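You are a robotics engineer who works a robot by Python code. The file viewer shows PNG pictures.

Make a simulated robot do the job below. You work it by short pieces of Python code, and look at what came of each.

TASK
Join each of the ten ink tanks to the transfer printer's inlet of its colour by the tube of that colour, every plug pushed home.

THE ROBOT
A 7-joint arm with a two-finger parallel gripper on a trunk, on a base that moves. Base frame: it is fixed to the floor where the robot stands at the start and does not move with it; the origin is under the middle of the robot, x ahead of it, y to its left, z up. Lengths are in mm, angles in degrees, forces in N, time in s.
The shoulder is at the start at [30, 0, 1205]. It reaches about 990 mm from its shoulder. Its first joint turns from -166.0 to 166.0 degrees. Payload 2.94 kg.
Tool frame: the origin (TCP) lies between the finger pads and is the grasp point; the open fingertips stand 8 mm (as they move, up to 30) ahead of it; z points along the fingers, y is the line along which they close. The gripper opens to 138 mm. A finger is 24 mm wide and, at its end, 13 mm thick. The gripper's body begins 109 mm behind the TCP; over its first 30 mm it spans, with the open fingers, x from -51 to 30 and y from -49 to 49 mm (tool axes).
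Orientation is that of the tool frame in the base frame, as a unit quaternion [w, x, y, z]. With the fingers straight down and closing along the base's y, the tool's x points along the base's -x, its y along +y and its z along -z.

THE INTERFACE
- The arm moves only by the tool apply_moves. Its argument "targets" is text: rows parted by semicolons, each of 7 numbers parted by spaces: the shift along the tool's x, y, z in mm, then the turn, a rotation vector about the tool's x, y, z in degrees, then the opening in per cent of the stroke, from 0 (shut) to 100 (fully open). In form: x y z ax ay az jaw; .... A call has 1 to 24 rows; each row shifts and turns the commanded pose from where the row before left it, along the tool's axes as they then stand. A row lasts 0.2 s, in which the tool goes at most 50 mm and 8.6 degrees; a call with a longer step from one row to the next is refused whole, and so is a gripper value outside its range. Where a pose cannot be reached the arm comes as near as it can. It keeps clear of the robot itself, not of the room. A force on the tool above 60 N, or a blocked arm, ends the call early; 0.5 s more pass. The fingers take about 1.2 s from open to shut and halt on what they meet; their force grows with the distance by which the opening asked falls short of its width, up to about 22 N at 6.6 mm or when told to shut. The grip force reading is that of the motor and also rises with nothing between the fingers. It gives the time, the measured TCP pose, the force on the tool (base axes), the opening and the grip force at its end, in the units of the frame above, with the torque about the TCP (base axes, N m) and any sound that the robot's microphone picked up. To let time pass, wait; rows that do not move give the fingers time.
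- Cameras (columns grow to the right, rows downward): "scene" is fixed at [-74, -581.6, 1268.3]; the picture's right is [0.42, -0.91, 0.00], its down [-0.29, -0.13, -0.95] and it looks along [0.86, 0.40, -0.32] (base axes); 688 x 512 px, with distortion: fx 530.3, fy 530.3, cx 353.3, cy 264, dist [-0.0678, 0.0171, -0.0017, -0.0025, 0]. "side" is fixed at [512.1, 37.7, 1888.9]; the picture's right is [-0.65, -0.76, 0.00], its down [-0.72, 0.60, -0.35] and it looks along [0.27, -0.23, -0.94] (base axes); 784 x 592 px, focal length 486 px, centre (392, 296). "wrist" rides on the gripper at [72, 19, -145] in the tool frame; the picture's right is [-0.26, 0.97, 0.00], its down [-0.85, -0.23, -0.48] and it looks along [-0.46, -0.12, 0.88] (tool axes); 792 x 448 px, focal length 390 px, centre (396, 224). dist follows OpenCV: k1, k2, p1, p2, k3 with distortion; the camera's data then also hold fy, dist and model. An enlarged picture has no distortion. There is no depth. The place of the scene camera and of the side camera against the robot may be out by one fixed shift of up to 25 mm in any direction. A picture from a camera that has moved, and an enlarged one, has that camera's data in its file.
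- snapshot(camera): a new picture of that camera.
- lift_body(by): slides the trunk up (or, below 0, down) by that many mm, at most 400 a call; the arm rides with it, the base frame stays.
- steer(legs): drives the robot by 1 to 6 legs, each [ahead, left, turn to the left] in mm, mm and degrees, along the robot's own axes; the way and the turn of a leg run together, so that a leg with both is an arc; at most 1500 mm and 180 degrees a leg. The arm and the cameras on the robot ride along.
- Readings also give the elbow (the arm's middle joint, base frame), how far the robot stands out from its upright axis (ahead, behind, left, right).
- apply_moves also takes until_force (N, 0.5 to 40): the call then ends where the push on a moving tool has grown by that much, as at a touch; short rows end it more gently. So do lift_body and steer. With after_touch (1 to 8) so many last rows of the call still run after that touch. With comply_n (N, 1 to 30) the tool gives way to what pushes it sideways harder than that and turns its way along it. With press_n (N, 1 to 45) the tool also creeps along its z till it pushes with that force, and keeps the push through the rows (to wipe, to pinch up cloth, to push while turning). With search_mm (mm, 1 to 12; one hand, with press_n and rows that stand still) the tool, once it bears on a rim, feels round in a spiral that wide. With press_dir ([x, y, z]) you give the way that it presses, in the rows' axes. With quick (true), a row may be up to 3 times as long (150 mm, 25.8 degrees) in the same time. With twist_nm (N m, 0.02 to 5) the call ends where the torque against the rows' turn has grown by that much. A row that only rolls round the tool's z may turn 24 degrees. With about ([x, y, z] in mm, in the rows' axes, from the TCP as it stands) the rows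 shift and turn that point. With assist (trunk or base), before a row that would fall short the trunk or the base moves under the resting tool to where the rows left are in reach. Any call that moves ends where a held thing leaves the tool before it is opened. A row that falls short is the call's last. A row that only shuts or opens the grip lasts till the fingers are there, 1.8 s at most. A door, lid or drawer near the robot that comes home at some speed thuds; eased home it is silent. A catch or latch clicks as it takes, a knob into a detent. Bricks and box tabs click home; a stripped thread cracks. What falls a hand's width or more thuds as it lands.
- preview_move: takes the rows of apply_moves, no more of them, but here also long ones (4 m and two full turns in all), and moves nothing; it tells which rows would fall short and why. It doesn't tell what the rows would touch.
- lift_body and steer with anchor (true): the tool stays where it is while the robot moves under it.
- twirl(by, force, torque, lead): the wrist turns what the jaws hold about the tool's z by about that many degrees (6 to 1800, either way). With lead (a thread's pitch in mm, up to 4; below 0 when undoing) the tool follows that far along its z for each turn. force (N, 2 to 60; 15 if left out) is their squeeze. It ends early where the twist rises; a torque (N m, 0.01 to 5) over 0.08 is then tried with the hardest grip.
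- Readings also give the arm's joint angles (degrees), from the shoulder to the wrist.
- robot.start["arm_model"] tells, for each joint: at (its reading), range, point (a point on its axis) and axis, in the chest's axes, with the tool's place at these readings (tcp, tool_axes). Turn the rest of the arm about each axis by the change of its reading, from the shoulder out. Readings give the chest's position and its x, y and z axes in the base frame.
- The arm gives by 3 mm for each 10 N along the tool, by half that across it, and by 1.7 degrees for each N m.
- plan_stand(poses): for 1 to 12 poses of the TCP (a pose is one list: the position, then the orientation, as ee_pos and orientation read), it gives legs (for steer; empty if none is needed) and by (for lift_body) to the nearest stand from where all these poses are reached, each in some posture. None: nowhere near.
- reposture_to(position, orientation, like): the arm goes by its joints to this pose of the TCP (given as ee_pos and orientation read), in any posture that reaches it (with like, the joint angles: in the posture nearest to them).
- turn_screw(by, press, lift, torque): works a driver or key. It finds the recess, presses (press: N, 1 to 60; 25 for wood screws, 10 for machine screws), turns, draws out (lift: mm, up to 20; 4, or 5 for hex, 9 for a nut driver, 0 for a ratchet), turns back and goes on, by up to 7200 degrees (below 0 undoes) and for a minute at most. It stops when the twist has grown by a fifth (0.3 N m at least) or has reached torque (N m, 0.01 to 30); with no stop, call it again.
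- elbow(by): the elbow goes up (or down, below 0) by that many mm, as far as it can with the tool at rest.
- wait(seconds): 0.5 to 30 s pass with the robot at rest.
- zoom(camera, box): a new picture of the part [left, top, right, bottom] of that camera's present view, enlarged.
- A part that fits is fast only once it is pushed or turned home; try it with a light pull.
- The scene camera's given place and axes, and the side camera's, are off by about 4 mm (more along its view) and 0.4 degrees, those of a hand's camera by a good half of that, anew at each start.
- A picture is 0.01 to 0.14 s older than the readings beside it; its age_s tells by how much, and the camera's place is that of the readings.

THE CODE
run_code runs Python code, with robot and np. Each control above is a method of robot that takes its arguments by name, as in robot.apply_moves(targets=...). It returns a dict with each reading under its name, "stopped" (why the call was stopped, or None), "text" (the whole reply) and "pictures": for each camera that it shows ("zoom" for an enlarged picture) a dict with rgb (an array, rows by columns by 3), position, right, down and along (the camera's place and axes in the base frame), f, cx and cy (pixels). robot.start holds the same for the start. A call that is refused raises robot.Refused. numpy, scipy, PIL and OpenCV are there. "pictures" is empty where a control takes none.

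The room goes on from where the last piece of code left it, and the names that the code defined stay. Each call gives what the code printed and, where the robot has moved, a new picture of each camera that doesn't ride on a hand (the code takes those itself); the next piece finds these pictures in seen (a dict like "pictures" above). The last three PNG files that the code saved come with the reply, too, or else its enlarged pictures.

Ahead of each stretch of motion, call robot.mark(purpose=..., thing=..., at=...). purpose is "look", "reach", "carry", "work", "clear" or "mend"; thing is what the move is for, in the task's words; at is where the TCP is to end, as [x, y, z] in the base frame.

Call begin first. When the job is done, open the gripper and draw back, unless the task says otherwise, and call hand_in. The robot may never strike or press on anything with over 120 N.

Request:
begin()

```text
The code runs in /workdir/runs/start0.
clock: 0.0
ee_pos: [384.3, -225.9, 1190.7]
orientation: [0.0, -0.001, 1.0, -0.001]
wrist_force: [0.4, 0.7, -0.7]
torque: [0.01, 0.0, -0.03]
finger_gap: 138.0
finger_force: 0.1
joint angles: [4.0, 8.6, -31.5, 103.9, 4.8, 68.8, -37.0]
elbow: [112.2, -21.2, 1557.0]
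trunk travel left (down, up): [-425.0, 29.0]
robot x, y, heading: [3.7, 0.4, 0.0]
stands out: [435.0, 283.0, 283.0, 318.0]
chest position: [-0.3, 0.0, 1204.0]
chest axes: [[1.0, 0.0, 0.0], [0.0, 1.0, 0.0], [0.0, 0.0, 1.0]]
at 0 s; pictures: scene, side
```

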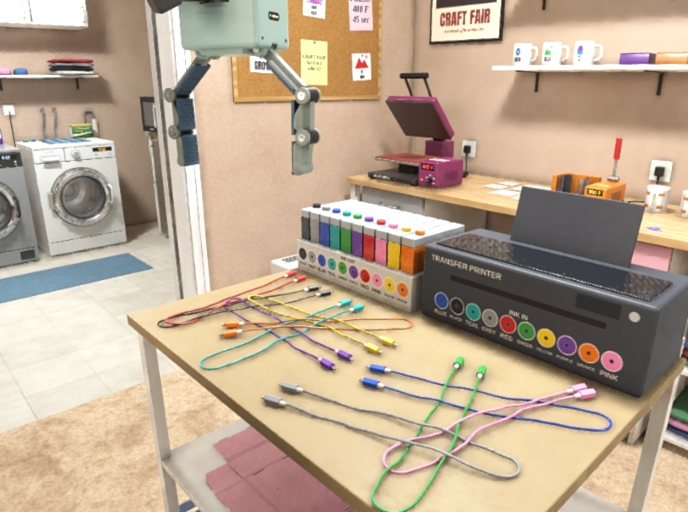

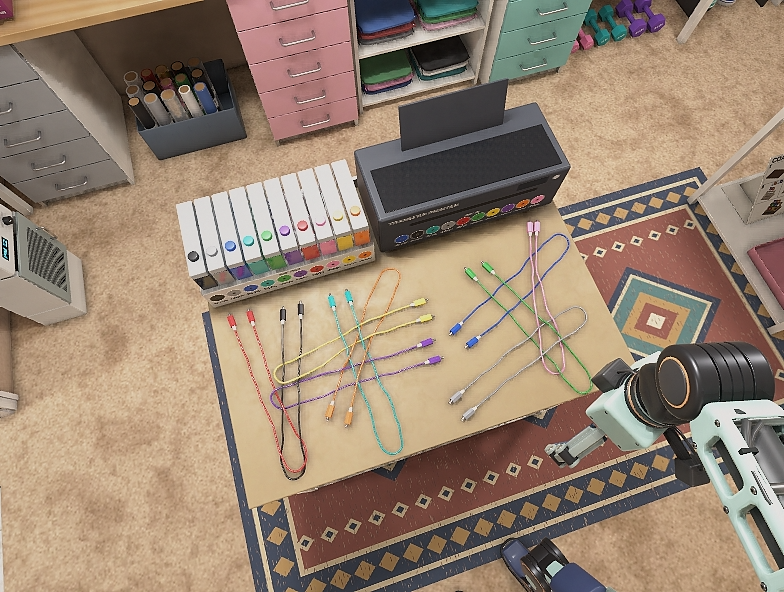

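```python
import numpy as np, cv2, json
from PIL import Image
print(robot.start.keys())
for k,v in robot.start.items():
    if k not in('pictures',): print(k, v)
for k,v in robot.start['pictures'].items():
    print(k,{a:(b if a!='rgb' else b.shape) for a,b in v.items()})
w=robot.snapshot(camera='wrist')
print(w['text'])
print({a:(b if a!='rgb' else b.shape) for a,b in w['pictures']['wrist'].items()})
Image.fromarray(w['pictures']['wrist']['rgb']).save('w0.png')
z1=robot.zoom(camera='scene',box=[280,190,460,324])
z2=robot.zoom(camera='scene',box=[420,240,660,418])
Image.fromarray(z1['pictures']['zoom']['rgb']).save('z1.png')
Image.fromarray(z2['pictures']['zoom']['rgb']).save('z2.png')
print({a:(b if a!='rgb' else b.shape) for a,b in z1['pictures']['zoom'].items()})
```

```text
dict_keys(['stopped', 'text', 'clock', 'ee_pos', 'orientation', 'wrist_force', 'torque', 'finger_gap', 'finger_force', 'joint angles', 'elbow', 'trunk travel left (down, up)', 'robot x, y, heading', 'stands out', 'chest position', 'chest axes', 'pictures', 'arm_model'])
stopped None
text clock: 0.0
ee_pos: [384.3, -225.9, 1190.7]
orientation: [0.0, -0.001, 1.0, -0.001]
wrist_force: [0.4, 0.7, -0.7]
torque: [0.01, 0.0, -0.03]
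finger_gap: 138.0
finger_force: 0.1
joint angles: [4.0, 8.6, -31.5, 103.9, 4.8, 68.8, -37.0]
elbow: [112.2, -21.2, 1557.0]
trunk travel left (down, up): [-425.0, 29.0]
robot x, y, heading: [3.7, 0.4, 0.0]
stands out: [435.0, 283.0, 283.0, 318.0]
chest position: [-0.3, 0.0, 1204.0]
chest axes: [[1.0, 0.0, 0.0], [0.0, 1.0, 0.0], [0.0, 0.0, 1.0]]
clock 0.0
ee_pos [384.3, -225.9, 1190.7]
orientation [0.0, -0.001, 1.0, -0.001]
wrist_force [0.4, 0.7, -0.7]
torque [0.01, 0.0, -0.03]
finger_gap 138.0
finger_force 0.1
joint angles [4.0, 8.6, -31.5, 103.9, 4.8, 68.8, -37.0]
elbow [112.2, -21.2, 1557.0]
trunk travel left (down, up) [-425.0, 29.0]
robot x, y, heading [3.7, 0.4, 0.0]
stands out [435.0, 283.0, 283.0, 318.0]
chest position [-0.3, 0.0, 1204.0]
chest axes [[1.0, 0.0, 0.0], [0.0, 1.0, 0.0], [0.0, 0.0, 1.0]]
arm_model {'at': [3.98, 8.56, -31.52, 103.9, 4.8, 68.8, -36.99], 'range': [[-164.0, 164.0], [-84.0, 118.0], [-147.0, 147.0], [2.0, 147.0], [-164.0, 164.0], [-115.0, 115.0], [-172.0, 172.0]], 'point': [[30.0, 0.0, -140.0], [30.0, 0.0, 0.0], [46.1, -1.1, 106.8], [111.0, -23.6, 351.6], [206.0, -91.5, 343.0], [383.4, -224.9, 257.1], [383.5, -224.9, 187.1]], 'axis': [[0.0, 0.0, -1.0], [0.0694, 0.9976, 0.0], [0.1486, -0.0103, 0.9888], [0.5748, 0.8145, -0.0778], [0.7454, -0.5605, -0.3608], [0.6011, 0.7992, 0.0003], [0.0008, -0.0003, -1.0]], 'slides': [False, False, False, False, False, False, False], 'tcp': [383.7, -224.9, -14.9], 'tool_axes': [[-1.0, -0.0007, -0.0008], [-0.0007, 1.0, -0.0003], [0.0008, -0.0003, -1.0]]}
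scene {'position': array([ -74. , -581.6, 1268.3]), 'right': array([ 0.4204, -0.9073,  0.    ]), 'down': array([-0.2912, -0.1349, -0.9471]), 'along': array([ 0.8593,  0.3982, -0.3209]), 'f': 530.3, 'cx': 353.3, 'cy': 264.0, 'fy': 530.3, 'dist': array([-0.0678,  0.0171, -0.0017, -0.0025,  0.    ]), 'model': 'radial', 'age_s': 0.13, 'rgb': (512, 688, 3)}
wrist {'position': array([ 312.9, -205.5, 1336.6]), 'right': array([ 0.2615,  0.9652, -0.002 ]), 'down': array([ 0.8488, -0.2289,  0.4765]), 'along': array([ 0.4595, -0.1262, -0.8792]), 'f': 390.1, 'cx': 396.0, 'cy': 224.0, 'age_s': 0.1, 'rgb': (448, 792, 3)}
side {'position': array([ 512.1,   37.7, 1888.9]), 'right': array([-0.6454, -0.7638,  0.    ]), 'down': array([-0.7152,  0.6043, -0.3512]), 'along': array([ 0.2682, -0.2266, -0.9363]), 'f': 486.5, 'cx': 392.0, 'cy': 296.0, 'age_s': 0.128, 'rgb': (592, 784, 3)}
taken
{'position': array([ 312.9, -205.5, 1336.6]), 'right': array([ 0.2615,  0.9652, -0.002 ]), 'down': array([ 0.8488, -0.2289,  0.4765]), 'along': array([ 0.4595, -0.1262, -0.8792]), 'f': 390.1, 'cx': 396.0, 'cy': 224.0, 'age_s': 0.1, 'rgb': (448, 792, 3)}
{'position': array([ -74. , -581.6, 1268.3]), 'right': array([ 0.4204, -0.9073,  0.    ]), 'down': array([-0.2912, -0.1349, -0.9471]), 'along': array([ 0.8593,  0.3982, -0.3209]), 'f': 2007.0, 'cx': 279.8, 'cy': 281.0, 'age_s': 0.13, 'rgb': (510, 688, 3)}
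at 0 s; pictures: w0.png, z1.png, z2.png
```

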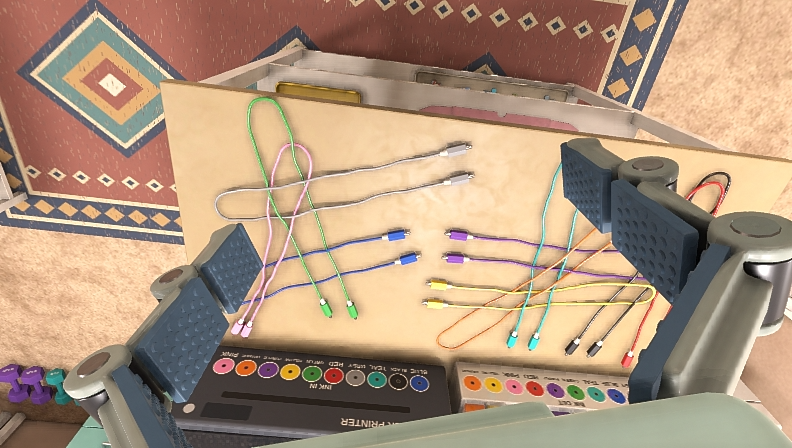

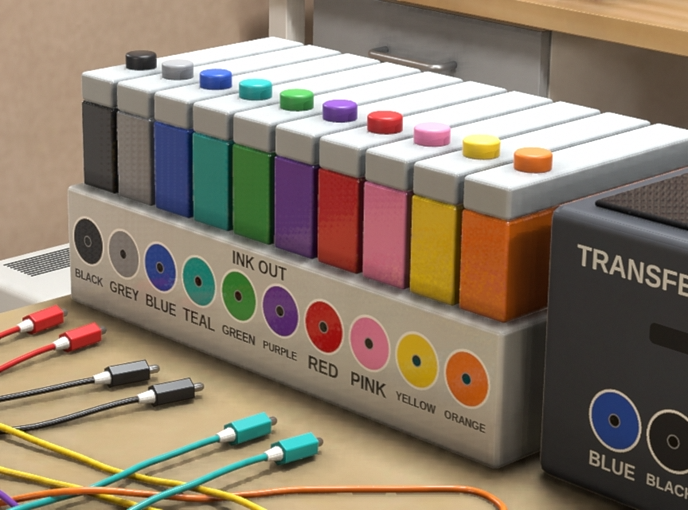

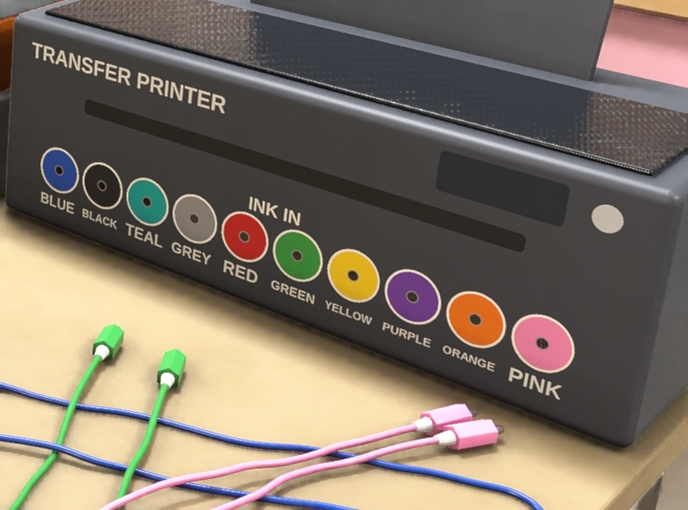

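```python
import os,pickle
P={}
def zoom(cam,box,name):
    z=robot.zoom(camera=cam,box=box)['pictures']['zoom']
    P[name]=z
    Image.fromarray(z['rgb']).save(name+'.png')
    return z
P['scene0']=robot.start['pictures']['scene'];P['side0']=robot.start['pictures']['side'];P['wrist0']=w['pictures']['wrist']
P['z1']=z1['pictures']['zoom'];P['z2']=z2['pictures']['zoom']
zoom('side',[200,250,460,490],'sA')
zoom('side',[410,200,630,440],'sB')
zoom('scene',[140,255,430,400],'cA')
```

```text
at 0 s; pictures: sA.png, sB.png, cA.png
```

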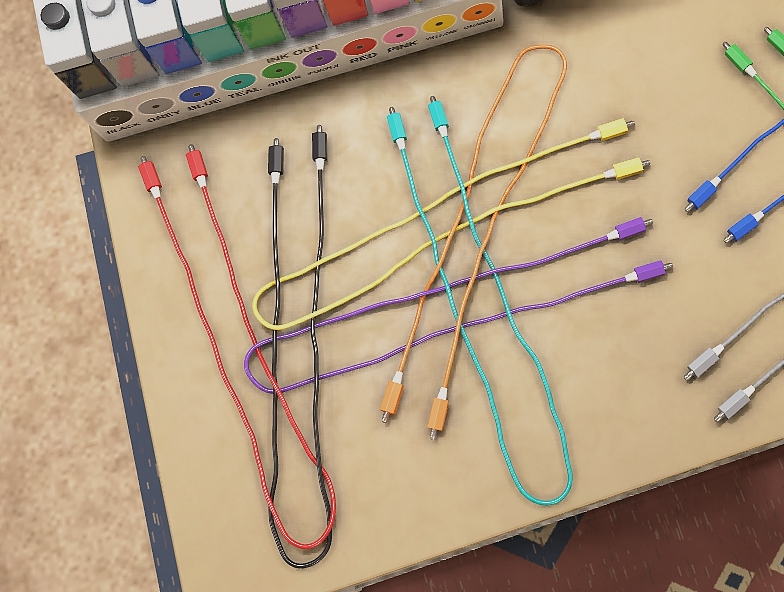

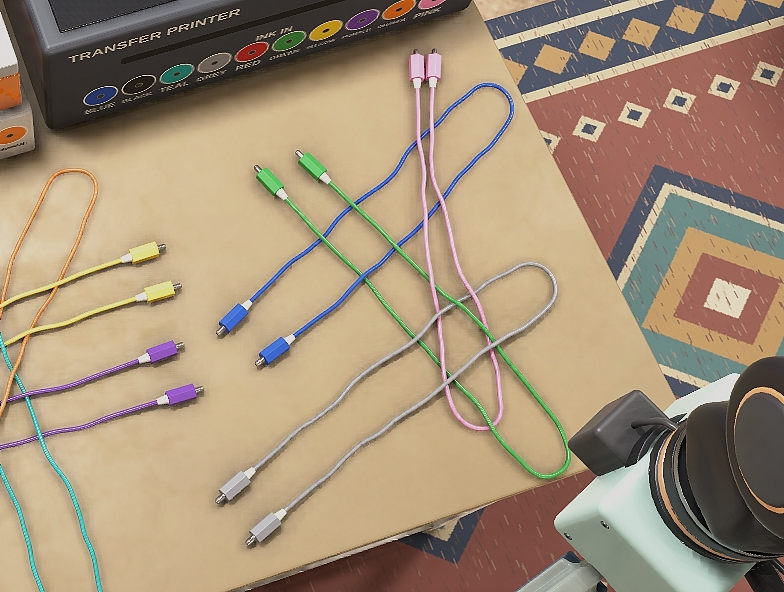

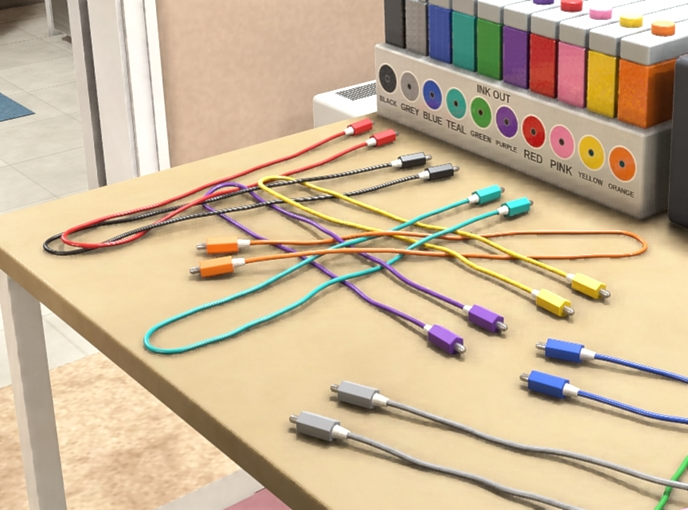

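```python
zoom('wrist',[200,330,440,440],'wP')
zoom('wrist',[440,330,680,440],'wT')
zoom('wrist',[370,120,570,320],'wC')
for n in ['wP','wT','wC']:
    print({a:(b if a!='rgb' else b.shape) for a,b in P[n].items()})
```

```text
{'position': array([ 312.9, -205.5, 1336.6]), 'right': array([ 0.2615,  0.9652, -0.002 ]), 'down': array([ 0.8488, -0.2289,  0.4765]), 'along': array([ 0.4595, -0.1262, -0.8792]), 'f': 1287.4, 'cx': 646.8, 'cy': -291.2, 'age_s': 0.1, 'rgb': (448, 792, 3)}
{'position': array([ 312.9, -205.5, 1336.6]), 'right': array([ 0.2615,  0.9652, -0.002 ]), 'down': array([ 0.8488, -0.2289,  0.4765]), 'along': array([ 0.4595, -0.1262, -0.8792]), 'f': 1287.4, 'cx': -145.2, 'cy': -291.2, 'age_s': 0.1, 'rgb': (448, 792, 3)}
{'position': array([ 312.9, -205.5, 1336.6]), 'right': array([ 0.2615,  0.9652, -0.002 ]), 'down': array([ 0.8488, -0.2289,  0.4765]), 'along': array([ 0.4595, -0.1262, -0.8792]), 'f': 873.9, 'cx': 230.2, 'cy': 233.0, 'age_s': 0.1, 'rgb': (448, 792, 3)}
at 0 s; pictures: wP.png, wT.png, wC.png
```

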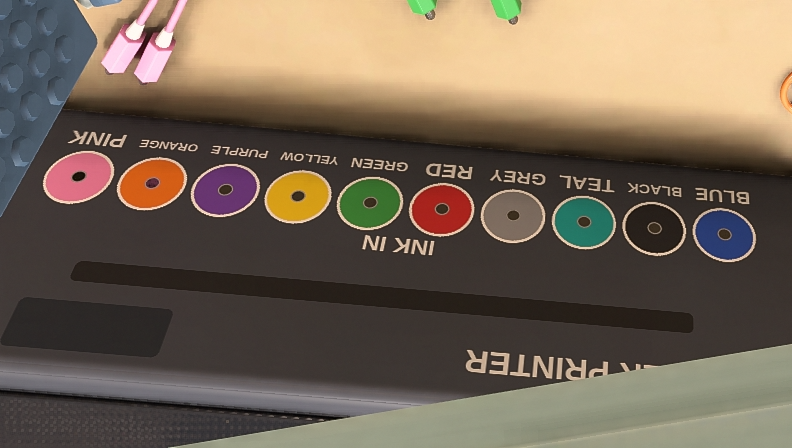

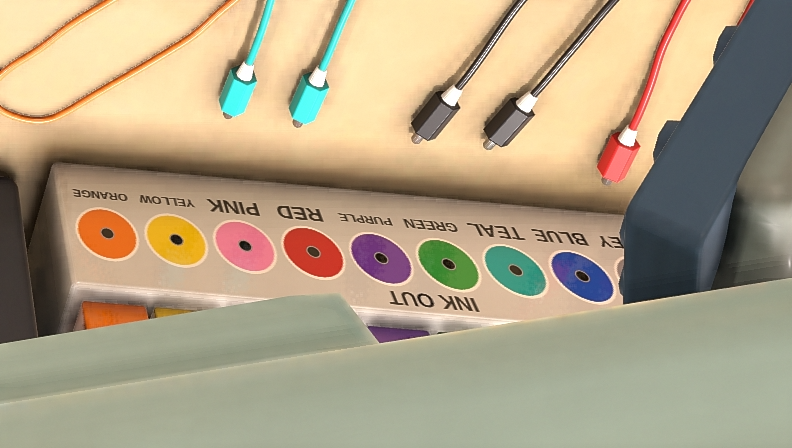

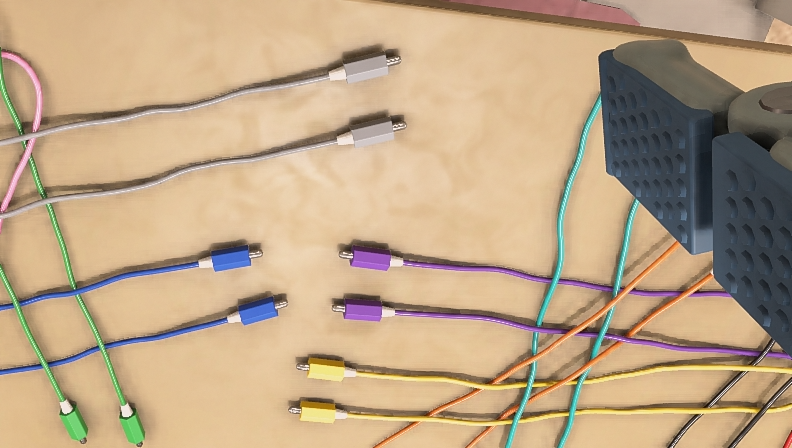

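```python
def ray(p,u,v):
    x=(u-p['cx'])/p['f']; y=(v-p['cy'])/p.get('fy',p['f'])
    if 'dist' in p and p.get('dist') is not None:
        q=cv2.undistortPoints(np.array([[[x,y]]],float),np.eye(3),np.array(p['dist'],float))[0,0]
        x,y=q
    d=np.array(p['along'])+x*np.array(p['right'])+y*np.array(p['down'])
    return np.array(p['position'],float),d/np.linalg.norm(d)
def proj(p,X):
    X=np.atleast_2d(np.array(X,float))-np.array(p['position'])
    x=X@p['right'];y=X@p['down'];z=X@p['along']
    x=x/z;y=y/z
    if 'dist' in p and p.get('dist') is not None:
        k1,k2,p1,p2,k3=p['dist'];r2=x*x+y*y
        rad=1+k1*r2+k2*r2**2+k3*r2**3
        x,y=x*rad+2*p1*x*y+p2*(r2+2*x*x),y*rad+p1*(r2+2*y*y)+2*p2*x*y
    return np.stack([x*p['f']+p['cx'],y*p.get('fy',p['f'])+p['cy']],-1)
def tri(rays):
    A=np.zeros((3,3));b=np.zeros(3)
    for o,d in rays:
        M=np.eye(3)-np.outer(d,d);A+=M;b+=M@o
    X=np.linalg.solve(A,b)
    return X,[float(np.linalg.norm(np.cross(X-o,d))) for o,d in rays]
np.set_printoptions(precision=1,suppress=True,linewidth=160)
TK=['black','grey','blue','teal','green','purple','red','pink','yellow','orange']
PR=['blue','black','teal','grey','red','green','yellow','purple','orange','pink']
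tz1=[(87.5,241.5),(123,254.5),(160.5,267.5),(199,281.5),(239,295.5),(280.5,311),(323.5,327),(369,343.5),(417,361),(467,379)]
pz2=[(59,170),(102,185.5),(147,202),(194.5,218.5),(244,237),(297.5,256),(353,276),(412.5,297),(475,319),(542,343)]
pwP=[(724.5,234),(654.5,228),(584,222),(513,215.5),(442,209),(370,202.5),(298,196),(225.5,189),(152,183),(78.5,176)]
twT=[None,None,(582,276),(515,270),(448,264),(381,258),(313.5,252),(245,246),(176.5,239.5),(107,233)]
for i in range(10):
    print(PR[i],tri([ray(P['z2'],*pz2[i]),ray(P['wP'],*pwP[i])]))
for i in range(2,10):
    print(TK[i],tri([ray(P['z1'],*tz1[i]),ray(P['wT'],*twT[i])]))
zoom('side',[200,235,380,315],'sT')
zoom('side',[385,185,555,255],'sP')
```

```text
blue (array([ 902.2, -323.4,  849.7]), [4.255288597642829, 4.255288597642826])
black (array([ 887.3, -359.6,  849.7]), [4.115909730768653, 4.115909730768523])
teal (array([ 872.2, -395.6,  849.7]), [3.847518463535901, 3.847518463535799])
grey (array([ 856.4, -431.6,  850.5]), [3.9090645519396183, 3.9090645519393954])
red (array([ 841.1, -467.3,  850.4]), [3.614837543850676, 3.6148375438506455])
green (array([ 825.9, -503.4,  850.7]), [3.629980615873786, 3.629980615873832])
yellow (array([ 810.3, -538.9,  851.1]), [3.4802764328356783, 3.4802764328357774])
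purple (array([ 794.8, -574.5,  851.6]), [3.601533981841209, 3.601533981841164])
orange (array([ 779.1, -609.8,  852.6]), [3.3788664929448897, 3.378866492944871])
pink (array([ 763.6, -645.2,  853. ]), [3.3760291454508193, 3.3760291454508193])
blue (array([1035. ,   24.2,  847.7]), [5.145928845145509, 5.145928845145362])
teal (array([1019.8,  -12.3,  847.7]), [5.038131384403908, 5.038131384403855])
green (array([1004.1,  -48.9,  848.3]), [5.047898046697007, 5.047898046696858])
purple (array([989.6, -84.8, 847.9]), [4.890825980294627, 4.890825980294521])
red (array([ 974.5, -120.9,  847.9]), [4.658930784608248, 4.65893078460833])
pink (array([ 959. , -157.3,  848.2]), [4.50883744495482, 4.508837444954909])
yellow (array([ 944.2, -193.6,  848. ]), [4.571174839143695, 4.571174839143568])
orange (array([ 928.3, -230.1,  848.4]), [4.540672177140379, 4.540672177140315])
at 0 s; pictures: sT.png, sP.png
```

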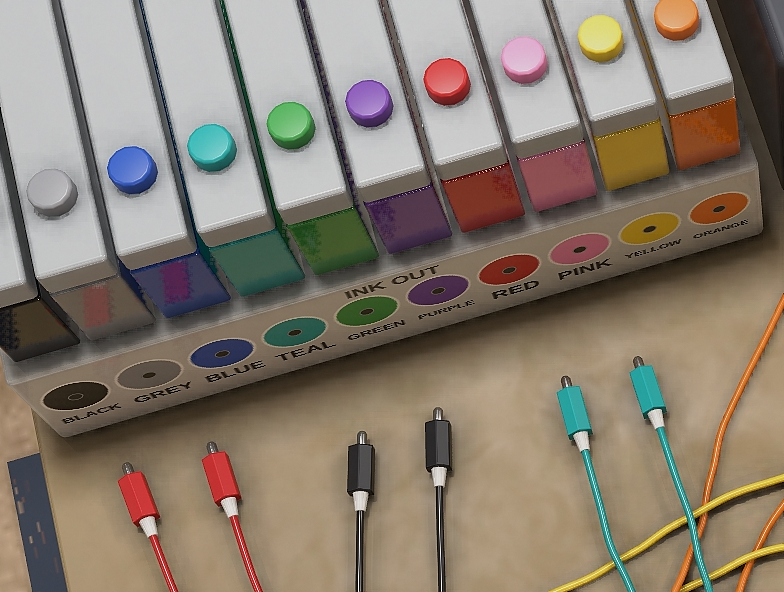

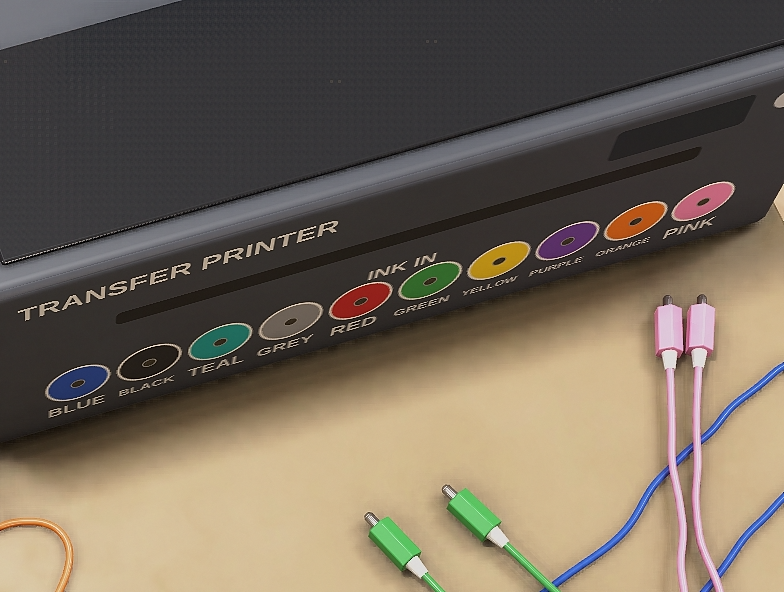

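```python
tsT=[(75.5,396.5),(149,375),(222,353.5),(294.5,332.5),(366.5,311.5),(438,290.5),(509.5,270),(580,249.5),(650,229),(719.5,209)]
psP=[(78.5,383.5),(149.5,362.5),(220,342),(290.5,321.5),(360.5,301.5),(430,281),(499,261),(567.5,241),(635.5,221.5),(703,201.5)]
for i in range(10):
    print(PR[i],tri([ray(P['z2'],*pz2[i]),ray(P['sP'],*psP[i])]),tri([ray(P['wP'],*pwP[i]),ray(P['sP'],*psP[i])]))
for i in range(10):
    print(TK[i],tri([ray(P['z1'],*tz1[i]),ray(P['sT'],*tsT[i])]))
# plug body centres
pl_side={'red':[('sA',149,174),('sA',197,163)],'black':[('sA',276,158),('sA',319,144)],'teal':[('sA',397,126),('sA',438,114)],
'yellow':[('sA',612,130),('sA',628,168)],'purple':[('sA',631,228),('sA',650,272)],'orange':[('sA',392,397),('sA',438,414)],
'green':[('sB',269,181),('sB',312,166)],'pink':[('sB',417,66),('sB',434,66)],'blue':[('sB',233,317),('sB',274,351)],'grey':[('sB',235,486),('sB',265,528)]}
pl_scene={'red':[('cA',360,127),('cA',382,137)],'black':[('cA',412,160),('cA',439,172)],'teal':[('cA',487,195),('cA',516,207)],
'yellow':[('cA',588,285),('cA',552,302)],'purple':[('cA',485,319),('cA',445,339)],'orange':[('cA',221,248),('cA',215,268)],
'green':[('z2',109,340),('z2',172,364)],'pink':[('z2',448,417),('z2',473,434)],'blue':[('cA',563,350),('cA',547,385)],'grey':[('cA',357,394),('cA',315,426)]}
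PL0={}
for c in pl_side:
    for k in range(2):
        a=pl_side[c][k];b=pl_scene[c][k]
        X,e=tri([ray(P[a[0]],*a[1:]),ray(P[b[0]],*b[1:])]);PL0[c,k]=X
        print(c,k,X,np.array(e))
```

```text
blue (array([ 904.7, -325.4,  852.1]), [0.3874037668716665, 0.38740376687177736]) (array([ 907.2, -325. ,  842.6]), [3.1616441028333218, 3.161644102833226])
black (array([ 890.2, -361.5,  851.8]), [0.3051661224366373, 0.30516612243666746]) (array([ 893. , -361.8,  841.9]), [2.9913261941761875, 2.991326194176129])
teal (array([ 875.6, -397.4,  851.5]), [0.19328665992319108, 0.19328665992288846]) (array([ 878.6, -398.6,  841.2]), [2.7192699462789798, 2.7192699462793124])
grey (array([ 860.6, -433.3,  852. ]), [0.1487564231905573, 0.1487564231907851]) (array([ 864.1, -435.6,  840.4]), [2.593249007936519, 2.5932490079364747])
red (array([ 845.6, -469.1,  851.8]), [0.16051548567793616, 0.16051548567813648]) (array([ 849.3, -472.3,  839.9]), [2.497144962167613, 2.497144962167766])
green (array([ 830.9, -505.3,  851.8]), [0.21371862034052766, 0.21371862034040262]) (array([ 834.9, -509.6,  838.9]), [2.360220957213173, 2.36022095721315])
yellow (array([ 815.9, -541. ,  852.1]), [0.4747779054532776, 0.4747779054529927]) (array([ 820.2, -546.7,  838.2]), [2.257007185763584, 2.257007185763575])
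purple (array([ 801. , -576.9,  852.4]), [0.5704136292633344, 0.5704136292635881]) (array([ 805.7, -584.1,  837. ]), [2.1833929872398734, 2.1833929872399955])
orange (array([ 786. , -612.4,  852.9]), [0.7099305382690866, 0.7099305382689111]) (array([ 790.7, -621.1,  837. ]), [1.8419313529251389, 1.8419313529249002])
pink (array([ 771.2, -648.2,  853.1]), [0.9579875357623568, 0.9579875357623562]) (array([ 776.3, -658.9,  835.6]), [1.7446901035961064, 1.7446901035964013])
black (array([1062.9,   92.3,  851. ]), [1.2983369661387854, 1.298336966138626])
grey (array([1048.3,   56.3,  850.9]), [1.270970249771693, 1.270970249771525])
blue (array([1033.6,   20. ,  851. ]), [1.4251025454790993, 1.425102545479187])
teal (array([1018.9,  -16.1,  850.9]), [1.4425406834645143, 1.4425406834643346])
green (array([1003.9,  -52.1,  851.3]), [1.4370975471729646, 1.4370975471731129])
purple (array([989.1, -88.2, 851.1]), [1.22615760216426, 1.2261576021644114])
red (array([ 973.8, -124.2,  851.2]), [0.9802663810147574, 0.9802663810147675])
pink (array([ 958.9, -160.3,  851.3]), [0.9060078380076673, 0.906007838007559])
yellow (array([ 944.2, -196.4,  851.2]), [0.8678996682535504, 0.8678996682536573])
orange (array([ 929.2, -232.5,  851.3]), [0.8760530775189709, 0.8760530775188925])
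red 0 [1016.7  100.5  808.3] [0.7 0.7]
red 1 [995.4  59.9 810.2] [0.3 0.3]
black 0 [951.8  -0.3 809.3] [0.6 0.6]
black 1 [936.9 -39.5 808.4] [0.1 0.1]
teal 0 [ 903.6 -107.8  808.5] [0.6 0.6]
teal 1 [ 887.6 -145.3  809.3] [0.6 0.6]
yellow 0 [ 767.6 -262.6  809.8] [1.2 1.2]
yellow 1 [ 728.8 -248.3  810.3] [0.5 0.5]
purple 0 [ 683.5 -212.   809.4] [0.7 0.7]
purple 1 [ 641.8 -198.4  810. ] [1.7 1.7]
orange 0 [705.5  51.3 806.8] [1.1 1.1]
orange 1 [667.6  29.  809.3] [1.5 1.5]
green 0 [ 744.3 -405.4  810.7] [0.8 0.8]
green 1 [ 728.5 -448.1  812.2] [0.9 0.9]
pink 0 [ 738.8 -605.1  811.5] [0.8 0.8]
pink 1 [ 727.9 -618.8  810.4] [0.9 0.9]
blue 0 [ 665.3 -284.   809.9] [0.3 0.3]
blue 1 [ 617.  -291.4  809.4] [0.9 0.9]
grey 0 [ 549.7 -179.4  810.8] [1.5 1.5]
grey 1 [ 505.7 -174.6  810.6] [1.4 1.4]
at 0 s; pictures: none, as the robot has not moved
```

```python
zoom('side',[315,295,395,400],'x1')
zoom('side',[250,345,330,485],'x2')
zoom('side',[485,250,600,400],'x3')
```

```text
at 0 s; pictures: x1.png, x2.png, x3.png
```

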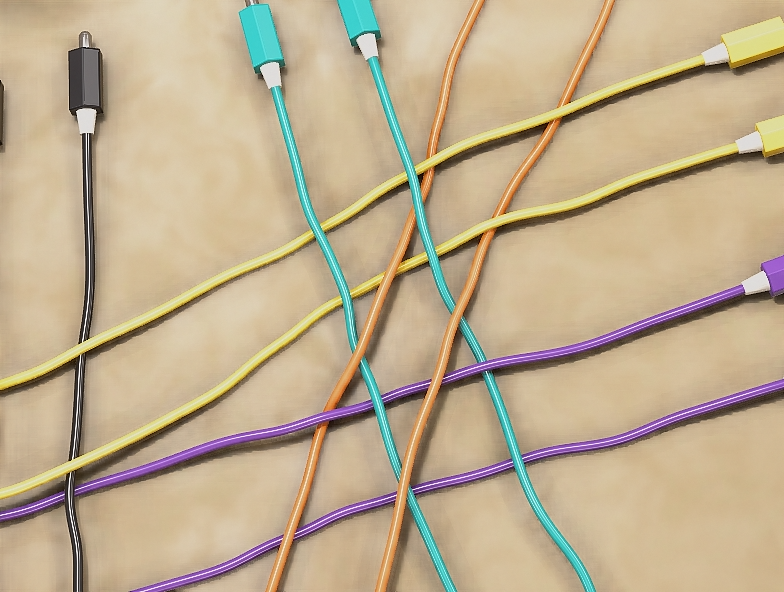

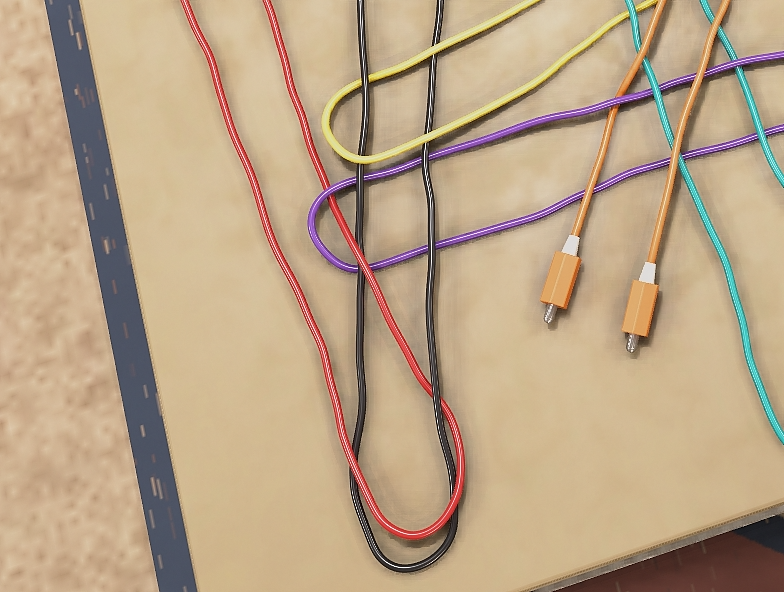

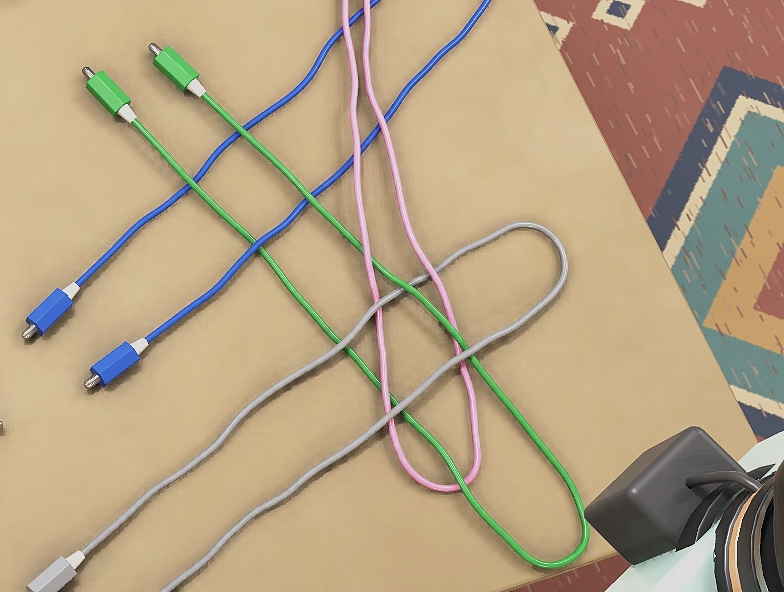

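```python
zoom('side',[400,380,784,592],'b1')
zoom('scene',[130,0,370,190],'g1')
zoom('wrist',[420,130,500,195],'pg')
```

```text
at 0 s; pictures: b1.png, g1.png, pg.png
```

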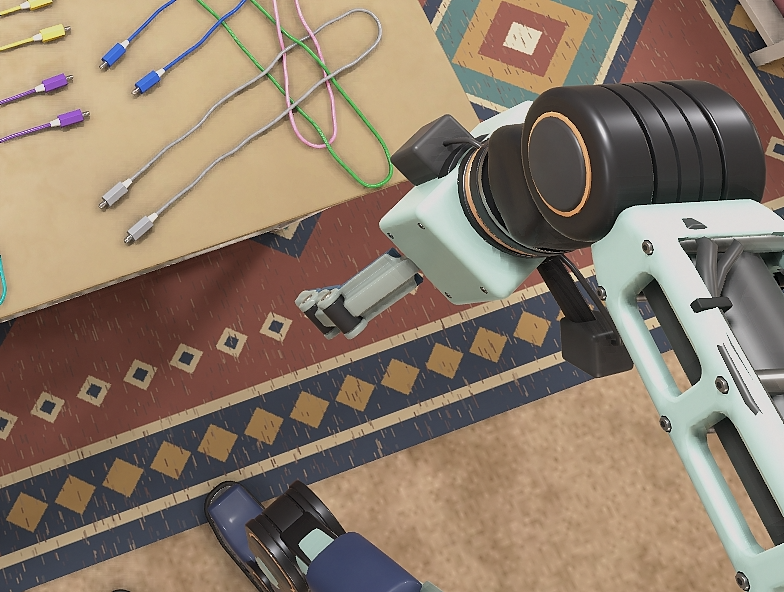

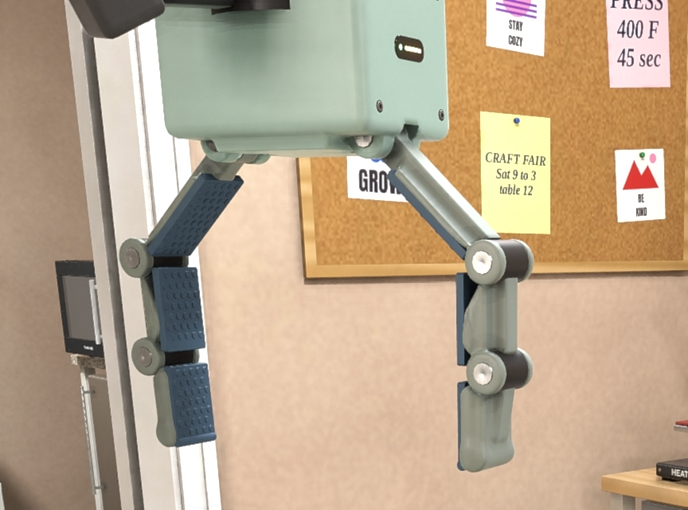

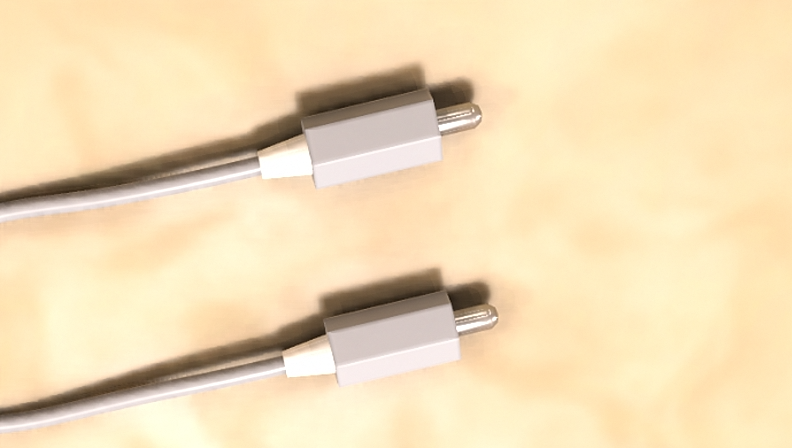

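```python
from scipy.optimize import least_squares
from scipy.spatial.transform import Rotation as Rot
from scipy import ndimage as ndi
def samp(p,uv,sig=0):
    key='_f%.1f'%sig
    if key not in p:
        im=p['rgb'].astype(np.float32)
        p[key]=cv2.GaussianBlur(im,(0,0),sig) if sig>0 else im
    uv=np.asarray(uv,np.float32)-0.5   # pixel centres at +0.5
    sh=uv.shape[:-1]
    uv=uv.reshape(-1,2)
    out=np.stack([ndi.map_coordinates(p[key][:,:,c],[uv[:,1],uv[:,0]],order=1,mode='nearest') for c in range(3)],-1)
    return out.reshape(*sh,3)
def ring_fit(p,C,n,R0=17.3,win=3.0,iters=3,fixR=False):
    n=np.array(n,float);e1=np.cross([0,0,1],n);e1/=np.linalg.norm(e1);e2=np.cross(n,e1)
    C=np.array(C,float);R=R0
    ang=np.linspace(0,2*np.pi,120,endpoint=False)
    for it in range(iters):
        rr=np.arange(R-win,R+win,0.05)
        D=np.cos(ang)[:,None]*e1+np.sin(ang)[:,None]*e2
        X=C+rr[None,:,None]*D[:,None,:]
        uv=proj(p,X.reshape(-1,3)).reshape(len(ang),len(rr),2)
        H,W=p['rgb'].shape[:2]
        ok=(uv[...,0].min(1)>1)&(uv[...,0].max(1)<W-1)&(uv[...,1].min(1)>1)&(uv[...,1].max(1)<H-1)
        I=samp(p,uv).min(-1)
        S=-ndi.gaussian_filter1d(I,9,axis=1,order=2,mode='nearest')
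        S[:,:8]=0;S[:,-8:]=0
        k=S.argmax(1);s=S.max(1);r=rr[k]
        ok&=s>0.25*np.percentile(s,70)
        if ok.sum()<15: return None
        f=lambda x:(x[0]*np.cos(ang)+x[1]*np.sin(ang)+(R if fixR else x[2])-r)[ok]
        so=least_squares(f,[0,0,R],loss='cauchy',f_scale=0.15)
        C=C+so.x[0]*e1+so.x[1]*e2
        if not fixR:R=so.x[2]
        win=max(1.5,win*0.6)
    return C,R,int((np.abs(so.fun)<0.25).sum())
N0=np.array([0.924,-0.382,0])
def onplane(p,uv,C,n):
    o,d=ray(p,*uv);t=(np.array(C)-o)@n/(d@n);return o+t*d
obs=[] # (cam,pointid,pic,uv)
S0={}
for i in range(10):
    S0['P',PR[i]]=tri([ray(P['z2'],*pz2[i]),ray(P['sP'],*psP[i])])[0]
    S0['T',TK[i]]=tri([ray(P['z1'],*tz1[i]),ray(P['sT'],*tsT[i])])[0]
for cam,pic,dev,names,pts in [('scene','z2','P',PR,pz2),('scene','z1','T',TK,tz1),('side','sP','P',PR,psP),('side','sT','T',TK,tsT),('wrist','wP','P',PR,pwP),('wrist','wT','T',TK,twT)]:
    out=[]
    for c,uv in zip(names,pts):
        if uv is None: continue
        C=onplane(P[pic],uv,S0[dev,c],N0)
        r=ring_fit(P[pic],C,N0,R0=17,win=2.5)
        uv2=proj(P[pic],r[0])[0]
        out.append((np.round(uv2-np.array(uv),1).tolist(),round(r[1],2),r[2]))
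        obs.append((cam,(dev,c),pic,uv2))
    print(pic,out)
```

```text
z2 [([0.6, 0.5], np.float64(16.62), 115), ([0.3, 0.3], np.float64(16.72), 119), ([0.2, -0.1], np.float64(16.69), 120), ([0.1, 0.4], np.float64(16.78), 120), ([0.6, -0.2], np.float64(16.75), 120), ([0.0, -0.2], np.float64(16.76), 120), ([0.3, -0.2], np.float64(16.78), 120), ([0.0, 0.0], np.float64(16.69), 120), ([0.7, 0.7], np.float64(16.77), 120), ([0.5, 0.6], np.float64(16.75), 120)]
z1 [([0.8, -0.1], np.float64(16.74), 99), ([0.7, -0.2], np.float64(16.73), 107), ([-0.2, 0.2], np.float64(16.6), 111), ([-0.2, 0.2], np.float64(16.53), 112), ([-0.2, 0.7], np.float64(16.72), 110), ([-0.2, 0.3], np.float64(16.59), 114), ([0.4, 0.1], np.float64(16.7), 103), ([0.5, 0.2], np.float64(16.71), 120), ([0.0, -0.1], np.float64(16.8), 119), ([-0.1, 0.1], np.float64(16.7), 120)]
sP [([-0.6, -0.4], np.float64(16.83), 106), ([-0.1, -0.1], np.float64(16.87), 106), ([0.2, -0.2], np.float64(16.91), 104), ([0.3, -0.2], np.float64(16.87), 96), ([0.2, -0.5], np.float64(16.9), 103), ([0.2, -0.1], np.float64(16.89), 102), ([-0.1, -0.1], np.float64(16.86), 100), ([-0.1, 0.0], np.float64(16.92), 104), ([0.2, -0.4], np.float64(16.83), 101), ([-0.0, 0.1], np.float64(16.86), 94)]
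sT [([0.3, -0.3], np.float64(16.83), 95), ([0.4, -0.3], np.float64(16.85), 88), ([0.1, 0.0], np.float64(16.81), 93), ([0.5, -0.2], np.float64(16.77), 87), ([0.5, -0.2], np.float64(16.87), 88), ([0.3, -0.0], np.float64(16.82), 98), ([-0.3, -0.2], np.float64(16.93), 96), ([-0.2, -0.3], np.float64(16.88), 99), ([-0.2, -0.2], np.float64(16.97), 96), ([-0.3, -0.4], np.float64(16.9), 95)]
wP [([-0.2, 0.6], np.float64(17.09), 95), ([-0.2, 0.3], np.float64(17.12), 107), ([0.1, 0.0], np.float64(17.2), 107), ([0.1, 0.2], np.float64(17.28), 115), ([-0.1, 0.2], np.float64(17.19), 109), ([0.1, 0.4], np.float64(17.23), 111), ([0.2, 0.4], np.float64(17.24), 114), ([0.1, 0.9], np.float64(17.14), 104), ([0.3, 0.3], np.float64(17.22), 115), ([0.5, 0.7], np.float64(17.22), 113)]
wT [([0.2, 0.4], np.float64(16.92), 119), ([0.2, 0.3], np.float64(16.91), 112), ([0.2, 0.3], np.float64(17.05), 117), ([0.0, 0.3], np.float64(16.98), 117), ([-0.3, 0.2], np.float64(17.07), 115), ([-0.2, -0.0], np.float64(17.06), 113), ([-0.4, 0.3], np.float64(17.18), 115), ([0.0, 0.6], np.float64(17.08), 117)]
at 0 s; pictures: none, as the robot has not moved
```

```python
DIM=dict(R=7.5,L=26.,rn=2.7,Ln=10.,rc0=3.7,rc1=2.6,Lc=10.)
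def plugR(yaw,pitch=0,roll=0):
    # columns: axis (to tip), left, up ; pitch>0 = tip up
    return Rot.from_euler('ZYX',[yaw,-pitch,roll],degrees=True).as_matrix()
def plug_edges(C,Rm,campos,D=None,n=10):
    D=D or DIM
    a=np.radians(np.arange(6)*60.)
    V=np.stack([np.zeros(6),np.cos(a),np.sin(a)],1)*D['R']
    cam=Rm.T@(np.array(campos)-C)
    h=D['L']/2
    an=a+np.pi/6;Nn=np.stack([np.zeros(6),np.cos(an),np.sin(an)],1)
    vis=[(cam-Nn[i]*D['R']*0.866)@Nn[i]>0.06*np.linalg.norm(cam) for i in range(6)]
    E=[]  # (p0,p1,n,tag)
    ex=np.array([1.,0,0])
    for i in range(6):
        if vis[i] or vis[i-1]: E.append((V[i]-ex*(h-1),V[i]+ex*(h-1),n,'sil' if vis[i]!=vis[i-1] else 'cre'))
    for s in(1,-1):
        cap=s*cam[0]>h
        for i in range(6):
            if vis[i] or cap:
                p0,p1=V[i]+s*h*ex,V[(i+1)%6]+s*h*ex
                E.append((p0+0.15*(p1-p0),p1-0.15*(p1-p0),4,'end'))
    side=np.cross(ex,cam);side/=np.linalg.norm(side)
    cr=np.hypot(cam[1],cam[2]); hid=abs(cam[0])/cr*D['R']*0.9
    for s in(1,-1):
        a0=h+0.5+(hid if cam[0]<0 else 0);a1=h+D['Ln']-D['rn']
        if a1>a0+1:E.append((ex*a0+s*side*D['rn'],ex*a1+s*side*D['rn'],4,'nip'))
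        b0=0.5+(hid if cam[0]>0 else 0);b1=D['Lc']-0.5
        rc=lambda b:D['rc0']+(D['rc1']-D['rc0'])*b/D['Lc']
        if b1>b0+1:E.append((-ex*(h+b0)+s*side*rc(b0),-ex*(h+b1)+s*side*rc(b1),4,'cone'))
    # tip
    c0=ex*(h+D['Ln']-D['rn']);vv=cam-c0;vv/=np.linalg.norm(vv);f=np.cross(vv,side);f*=np.sign(f@ex)
    if cam[0]>0 or hid<D['Ln']-1:
        for t in(-0.6,0,0.6):
            q=c0+D['rn']*(np.cos(t)*f+np.sin(t)*side);tt=-np.sin(t)*f+np.cos(t)*side
            E.append((q-0.1*tt,q+0.1*tt,1,'tip'))
    pts=[];tan=[];tags=[]
    for p0,p1,k,tag in E:
        for t in (np.linspace(0,1,k) if k>1 else [0.5]):
            pts.append(p0+t*(p1-p0));tan.append((p1-p0)/np.linalg.norm(p1-p0));tags.append(tag)
    return np.array(pts),np.array(tan),np.array(tags)
def enormals(p,X,T):
    uv=proj(p,X);t=proj(p,X+0.1*T)-uv;t/=np.linalg.norm(t,axis=1)[:,None]+1e-9
    return uv,np.stack([-t[:,1],t[:,0]],1)
def pxmm(p,C): return p['f']/((np.array(C)-p['position'])@p['along'])
def grad_along(p,uv,nn,offs,sig=1.0):
    Q=uv[:,None,:]+offs[None,:,None]*nn[:,None,:]
    g=samp(p,Q+0.8*nn[:,None,:],sig)-samp(p,Q-0.8*nn[:,None,:],sig)
    return np.linalg.norm(g,axis=-1)
def plug_score(p,C,Rm,sig=1.5,maskf=None):
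    l,t,tags=plug_edges(C,Rm,p['position'])
    X=C+l@Rm.T
    uv,nn=enormals(p,X,t@Rm.T)
    g=grad_along(p,uv,nn,np.array([0.]),sig)[:,0]
    return np.sqrt(g).mean()
def plug_match(p,C,Rm,win_mm,D=None,maskf=None):
    l,t,tags=plug_edges(C,Rm,p['position'],D)
    X=C+l@Rm.T
    uv,nn=enormals(p,X,t@Rm.T)
    s=pxmm(p,C);w=max(2.0,win_mm*s)
    offs=np.arange(-w,w+0.01,0.25)
    g=grad_along(p,uv,nn,offs,max(0.8,round(0.15*s,1)))
    gw=g*np.exp(-0.5*(offs/w)**2)[None]
    k=gw.argmax(1);gm=g[np.arange(len(k)),k]
    H,W=p['rgb'].shape[:2]
    ok=(k>0)&(k<len(offs)-1)&(gm>4)&(uv[:,0]>3)&(uv[:,0]<W-3)&(uv[:,1]>3)&(uv[:,1]<H-3)
    if maskf is not None: ok&=maskf(p,X)
    tgt=uv+offs[k][:,None]*nn
    return dict(l=l,tgt=tgt,nn=nn,ok=ok,w=np.clip(gm/20,0.3,1)*ok/s,tags=tags)
def plug_fit(pics,x0,free,wins=(2,1.3,0.8,0.6),prior=None,maskf=None):
    # x = cx,cy,cz,yaw,pitch,roll
    x=np.array(x0,float);free=list(free);xp=x.copy()
    for wn in wins:
        M=[plug_match(p,x[:3],plugR(*x[3:]),wn,maskf=maskf) for p in pics]
        def res(y):
            xx=x.copy();xx[free]=y;Rm=plugR(*xx[3:]);r=[]
            for p,m in zip(pics,M):
                r.append(((proj(p,xx[:3]+m['l']@Rm.T)-m['tgt'])*m['nn']).sum(1)*m['w'])
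            if prior is not None: r.append(0.1*((xx-xp)/np.array(prior))[free])
            return np.concatenate(r)
        so=least_squares(res,x[free],loss='cauchy',f_scale=max(0.15,wn*0.25));x[free]=so.x
    okk=np.concatenate([m['ok'] for m in M]);r=so.fun[:len(okk)]
    return x,float(((np.abs(r)<0.25)&okk).mean())
def draw_plug(p,x,img=None,col=(255,0,0),k=1):
    img=p['rgb'].copy() if img is None else img
    Rm=plugR(*x[3:]);l,t,tags=plug_edges(np.array(x[:3]),Rm,p['position'])
    for u,v in proj(p,x[:3]+l@Rm.T):
        cv2.circle(img,(int((u*k-0.5)*8),int((v*k-0.5)*8)),8,col,-1,cv2.LINE_AA,3)
    return img
def zoom_at(cam,base,X,half_mm,name=None):
    # base: a full picture of that camera (for its data)
    uv=proj(base,X)[0];H,W=base['rgb'].shape[:2]
    hh=max(half_mm*pxmm(base,X),H/12);hw=hh*W/H
    l=int(np.clip(uv[0]-hw,0,W-2*hw));t=int(np.clip(uv[1]-hh,0,H-2*hh))
    z=robot.zoom(camera=cam,box=[l,t,int(l+2*hw),int(t+2*hh)])['pictures']['zoom']
    if name: P[name]=z
    return z
def crop(p,X,half=30,size=200,xs=()):
    uv=proj(p,X)[0];s=pxmm(p,X);k=size/(2*half*s)
    A=np.array([[k,0,size/2-k*uv[0]+0.5*k-0.5],[0,k,size/2-k*uv[1]+0.5*k-0.5]])
    im=cv2.warpAffine(p['rgb'],A,(size,size),flags=cv2.INTER_CUBIC)
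    q=dict(position=p['position'],right=p['right'],down=p['down'],along=p['along'],f=p['f']*k,cx=(p['cx']-uv[0])*k+size/2,cy=(p['cy']-uv[1])*k+size/2,rgb=im)
    for x in xs: im=draw_plug(q,x,im)
    return im
tips={'red':[(143,159),(191,147)],'black':[(276,139),(319,127)],'teal':[(392,109),(433,98)],'yellow':[(632,125),(648,163)],'purple':[(651,221),(671,266)],'orange':[(386,420),(433,437)],
'green':[(257,167),(298,152)],'pink':[(416,51),(434,51)],'blue':[(218,333),(257,364)],'grey':[(218,501),(249,545)]}
FIT={}
tiles=[]
for c in pl_side:
    mid=(PL0[c,0]+PL0[c,1])/2
    p=zoom_at('side',P['side0'],mid,60,'side_'+c)
    for k in range(2):
        a=pl_side[c][k]
        C=onplane(P[a[0]],a[1:],[0,0,809.5],[0,0,1]);T=onplane(P[a[0]],tips[c][k],[0,0,809.5],[0,0,1])
        yaw=np.degrees(np.arctan2(*(T-C)[[1,0]]))
        x,q=plug_fit([p],[*C,yaw,0,0],[0,1,3])
        FIT['side',c,k]=x;print(c,k,x,round(q,2))
        tiles.append(crop(p,x[:3],28,240,[x]))
Image.fromarray(np.vstack([np.hstack(tiles[i:i+5]) for i in range(0,20,5)])).save('fit.png')
```

```text
red 0 [1016.4  100.8  809.5  -16.2    0.     0. ] 0.33
red 1 [993.6  61.7 809.5 -18.7   0.    0. ] 0.41
black 0 [949.4   1.7 809.5 -37.1   0.    0. ] 0.48
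black 1 [936.4 -39.9 809.5 -36.5   0.    0. ] 0.44
teal 0 [ 901.4 -105.9  809.5  -23.2    0.     0. ] 0.32
teal 1 [ 885.2 -143.6  809.5  -21.7    0.     0. ] 0.31
yellow 0 [ 767.  -262.4  809.5 -111.6    0.     0. ] 0.61
yellow 1 [ 728.4 -247.5  809.5 -113.4    0.     0. ] 0.57
purple 0 [ 682.8 -210.4  809.5 -109.9    0.     0. ] 0.59
purple 1 [ 641.3 -197.   809.5 -113.3    0.     0. ] 0.62
orange 0 [704.1  52.5 809.5 124.4   0.    0. ] 0.62
orange 1 [666.2  30.1 809.5 127.9   0.    0. ] 0.42
green 0 [ 742.8 -405.5  809.5   -0.6    0.     0. ] 0.38
green 1 [ 727.9 -449.1  809.5    1.3    0.     0. ] 0.36
pink 0 [ 737.4 -604.6  809.5  -44.3    0.     0. ] 0.6
pink 1 [ 726.9 -618.2  809.5  -48.7    0.     0. ] 0.54
blue 0 [ 663.8 -283.5  809.5   93.8    0.     0. ] 0.47
blue 1 [ 615.9 -290.9  809.5   87.3    0.     0. ] 0.53
grey 0 [ 548.2 -178.2  809.5   91.2    0.     0. ] 0.53
grey 1 [ 504.3 -174.2  809.5   90.6    0.     0. ] 0.51
at 0 s; pictures: fit.png
```

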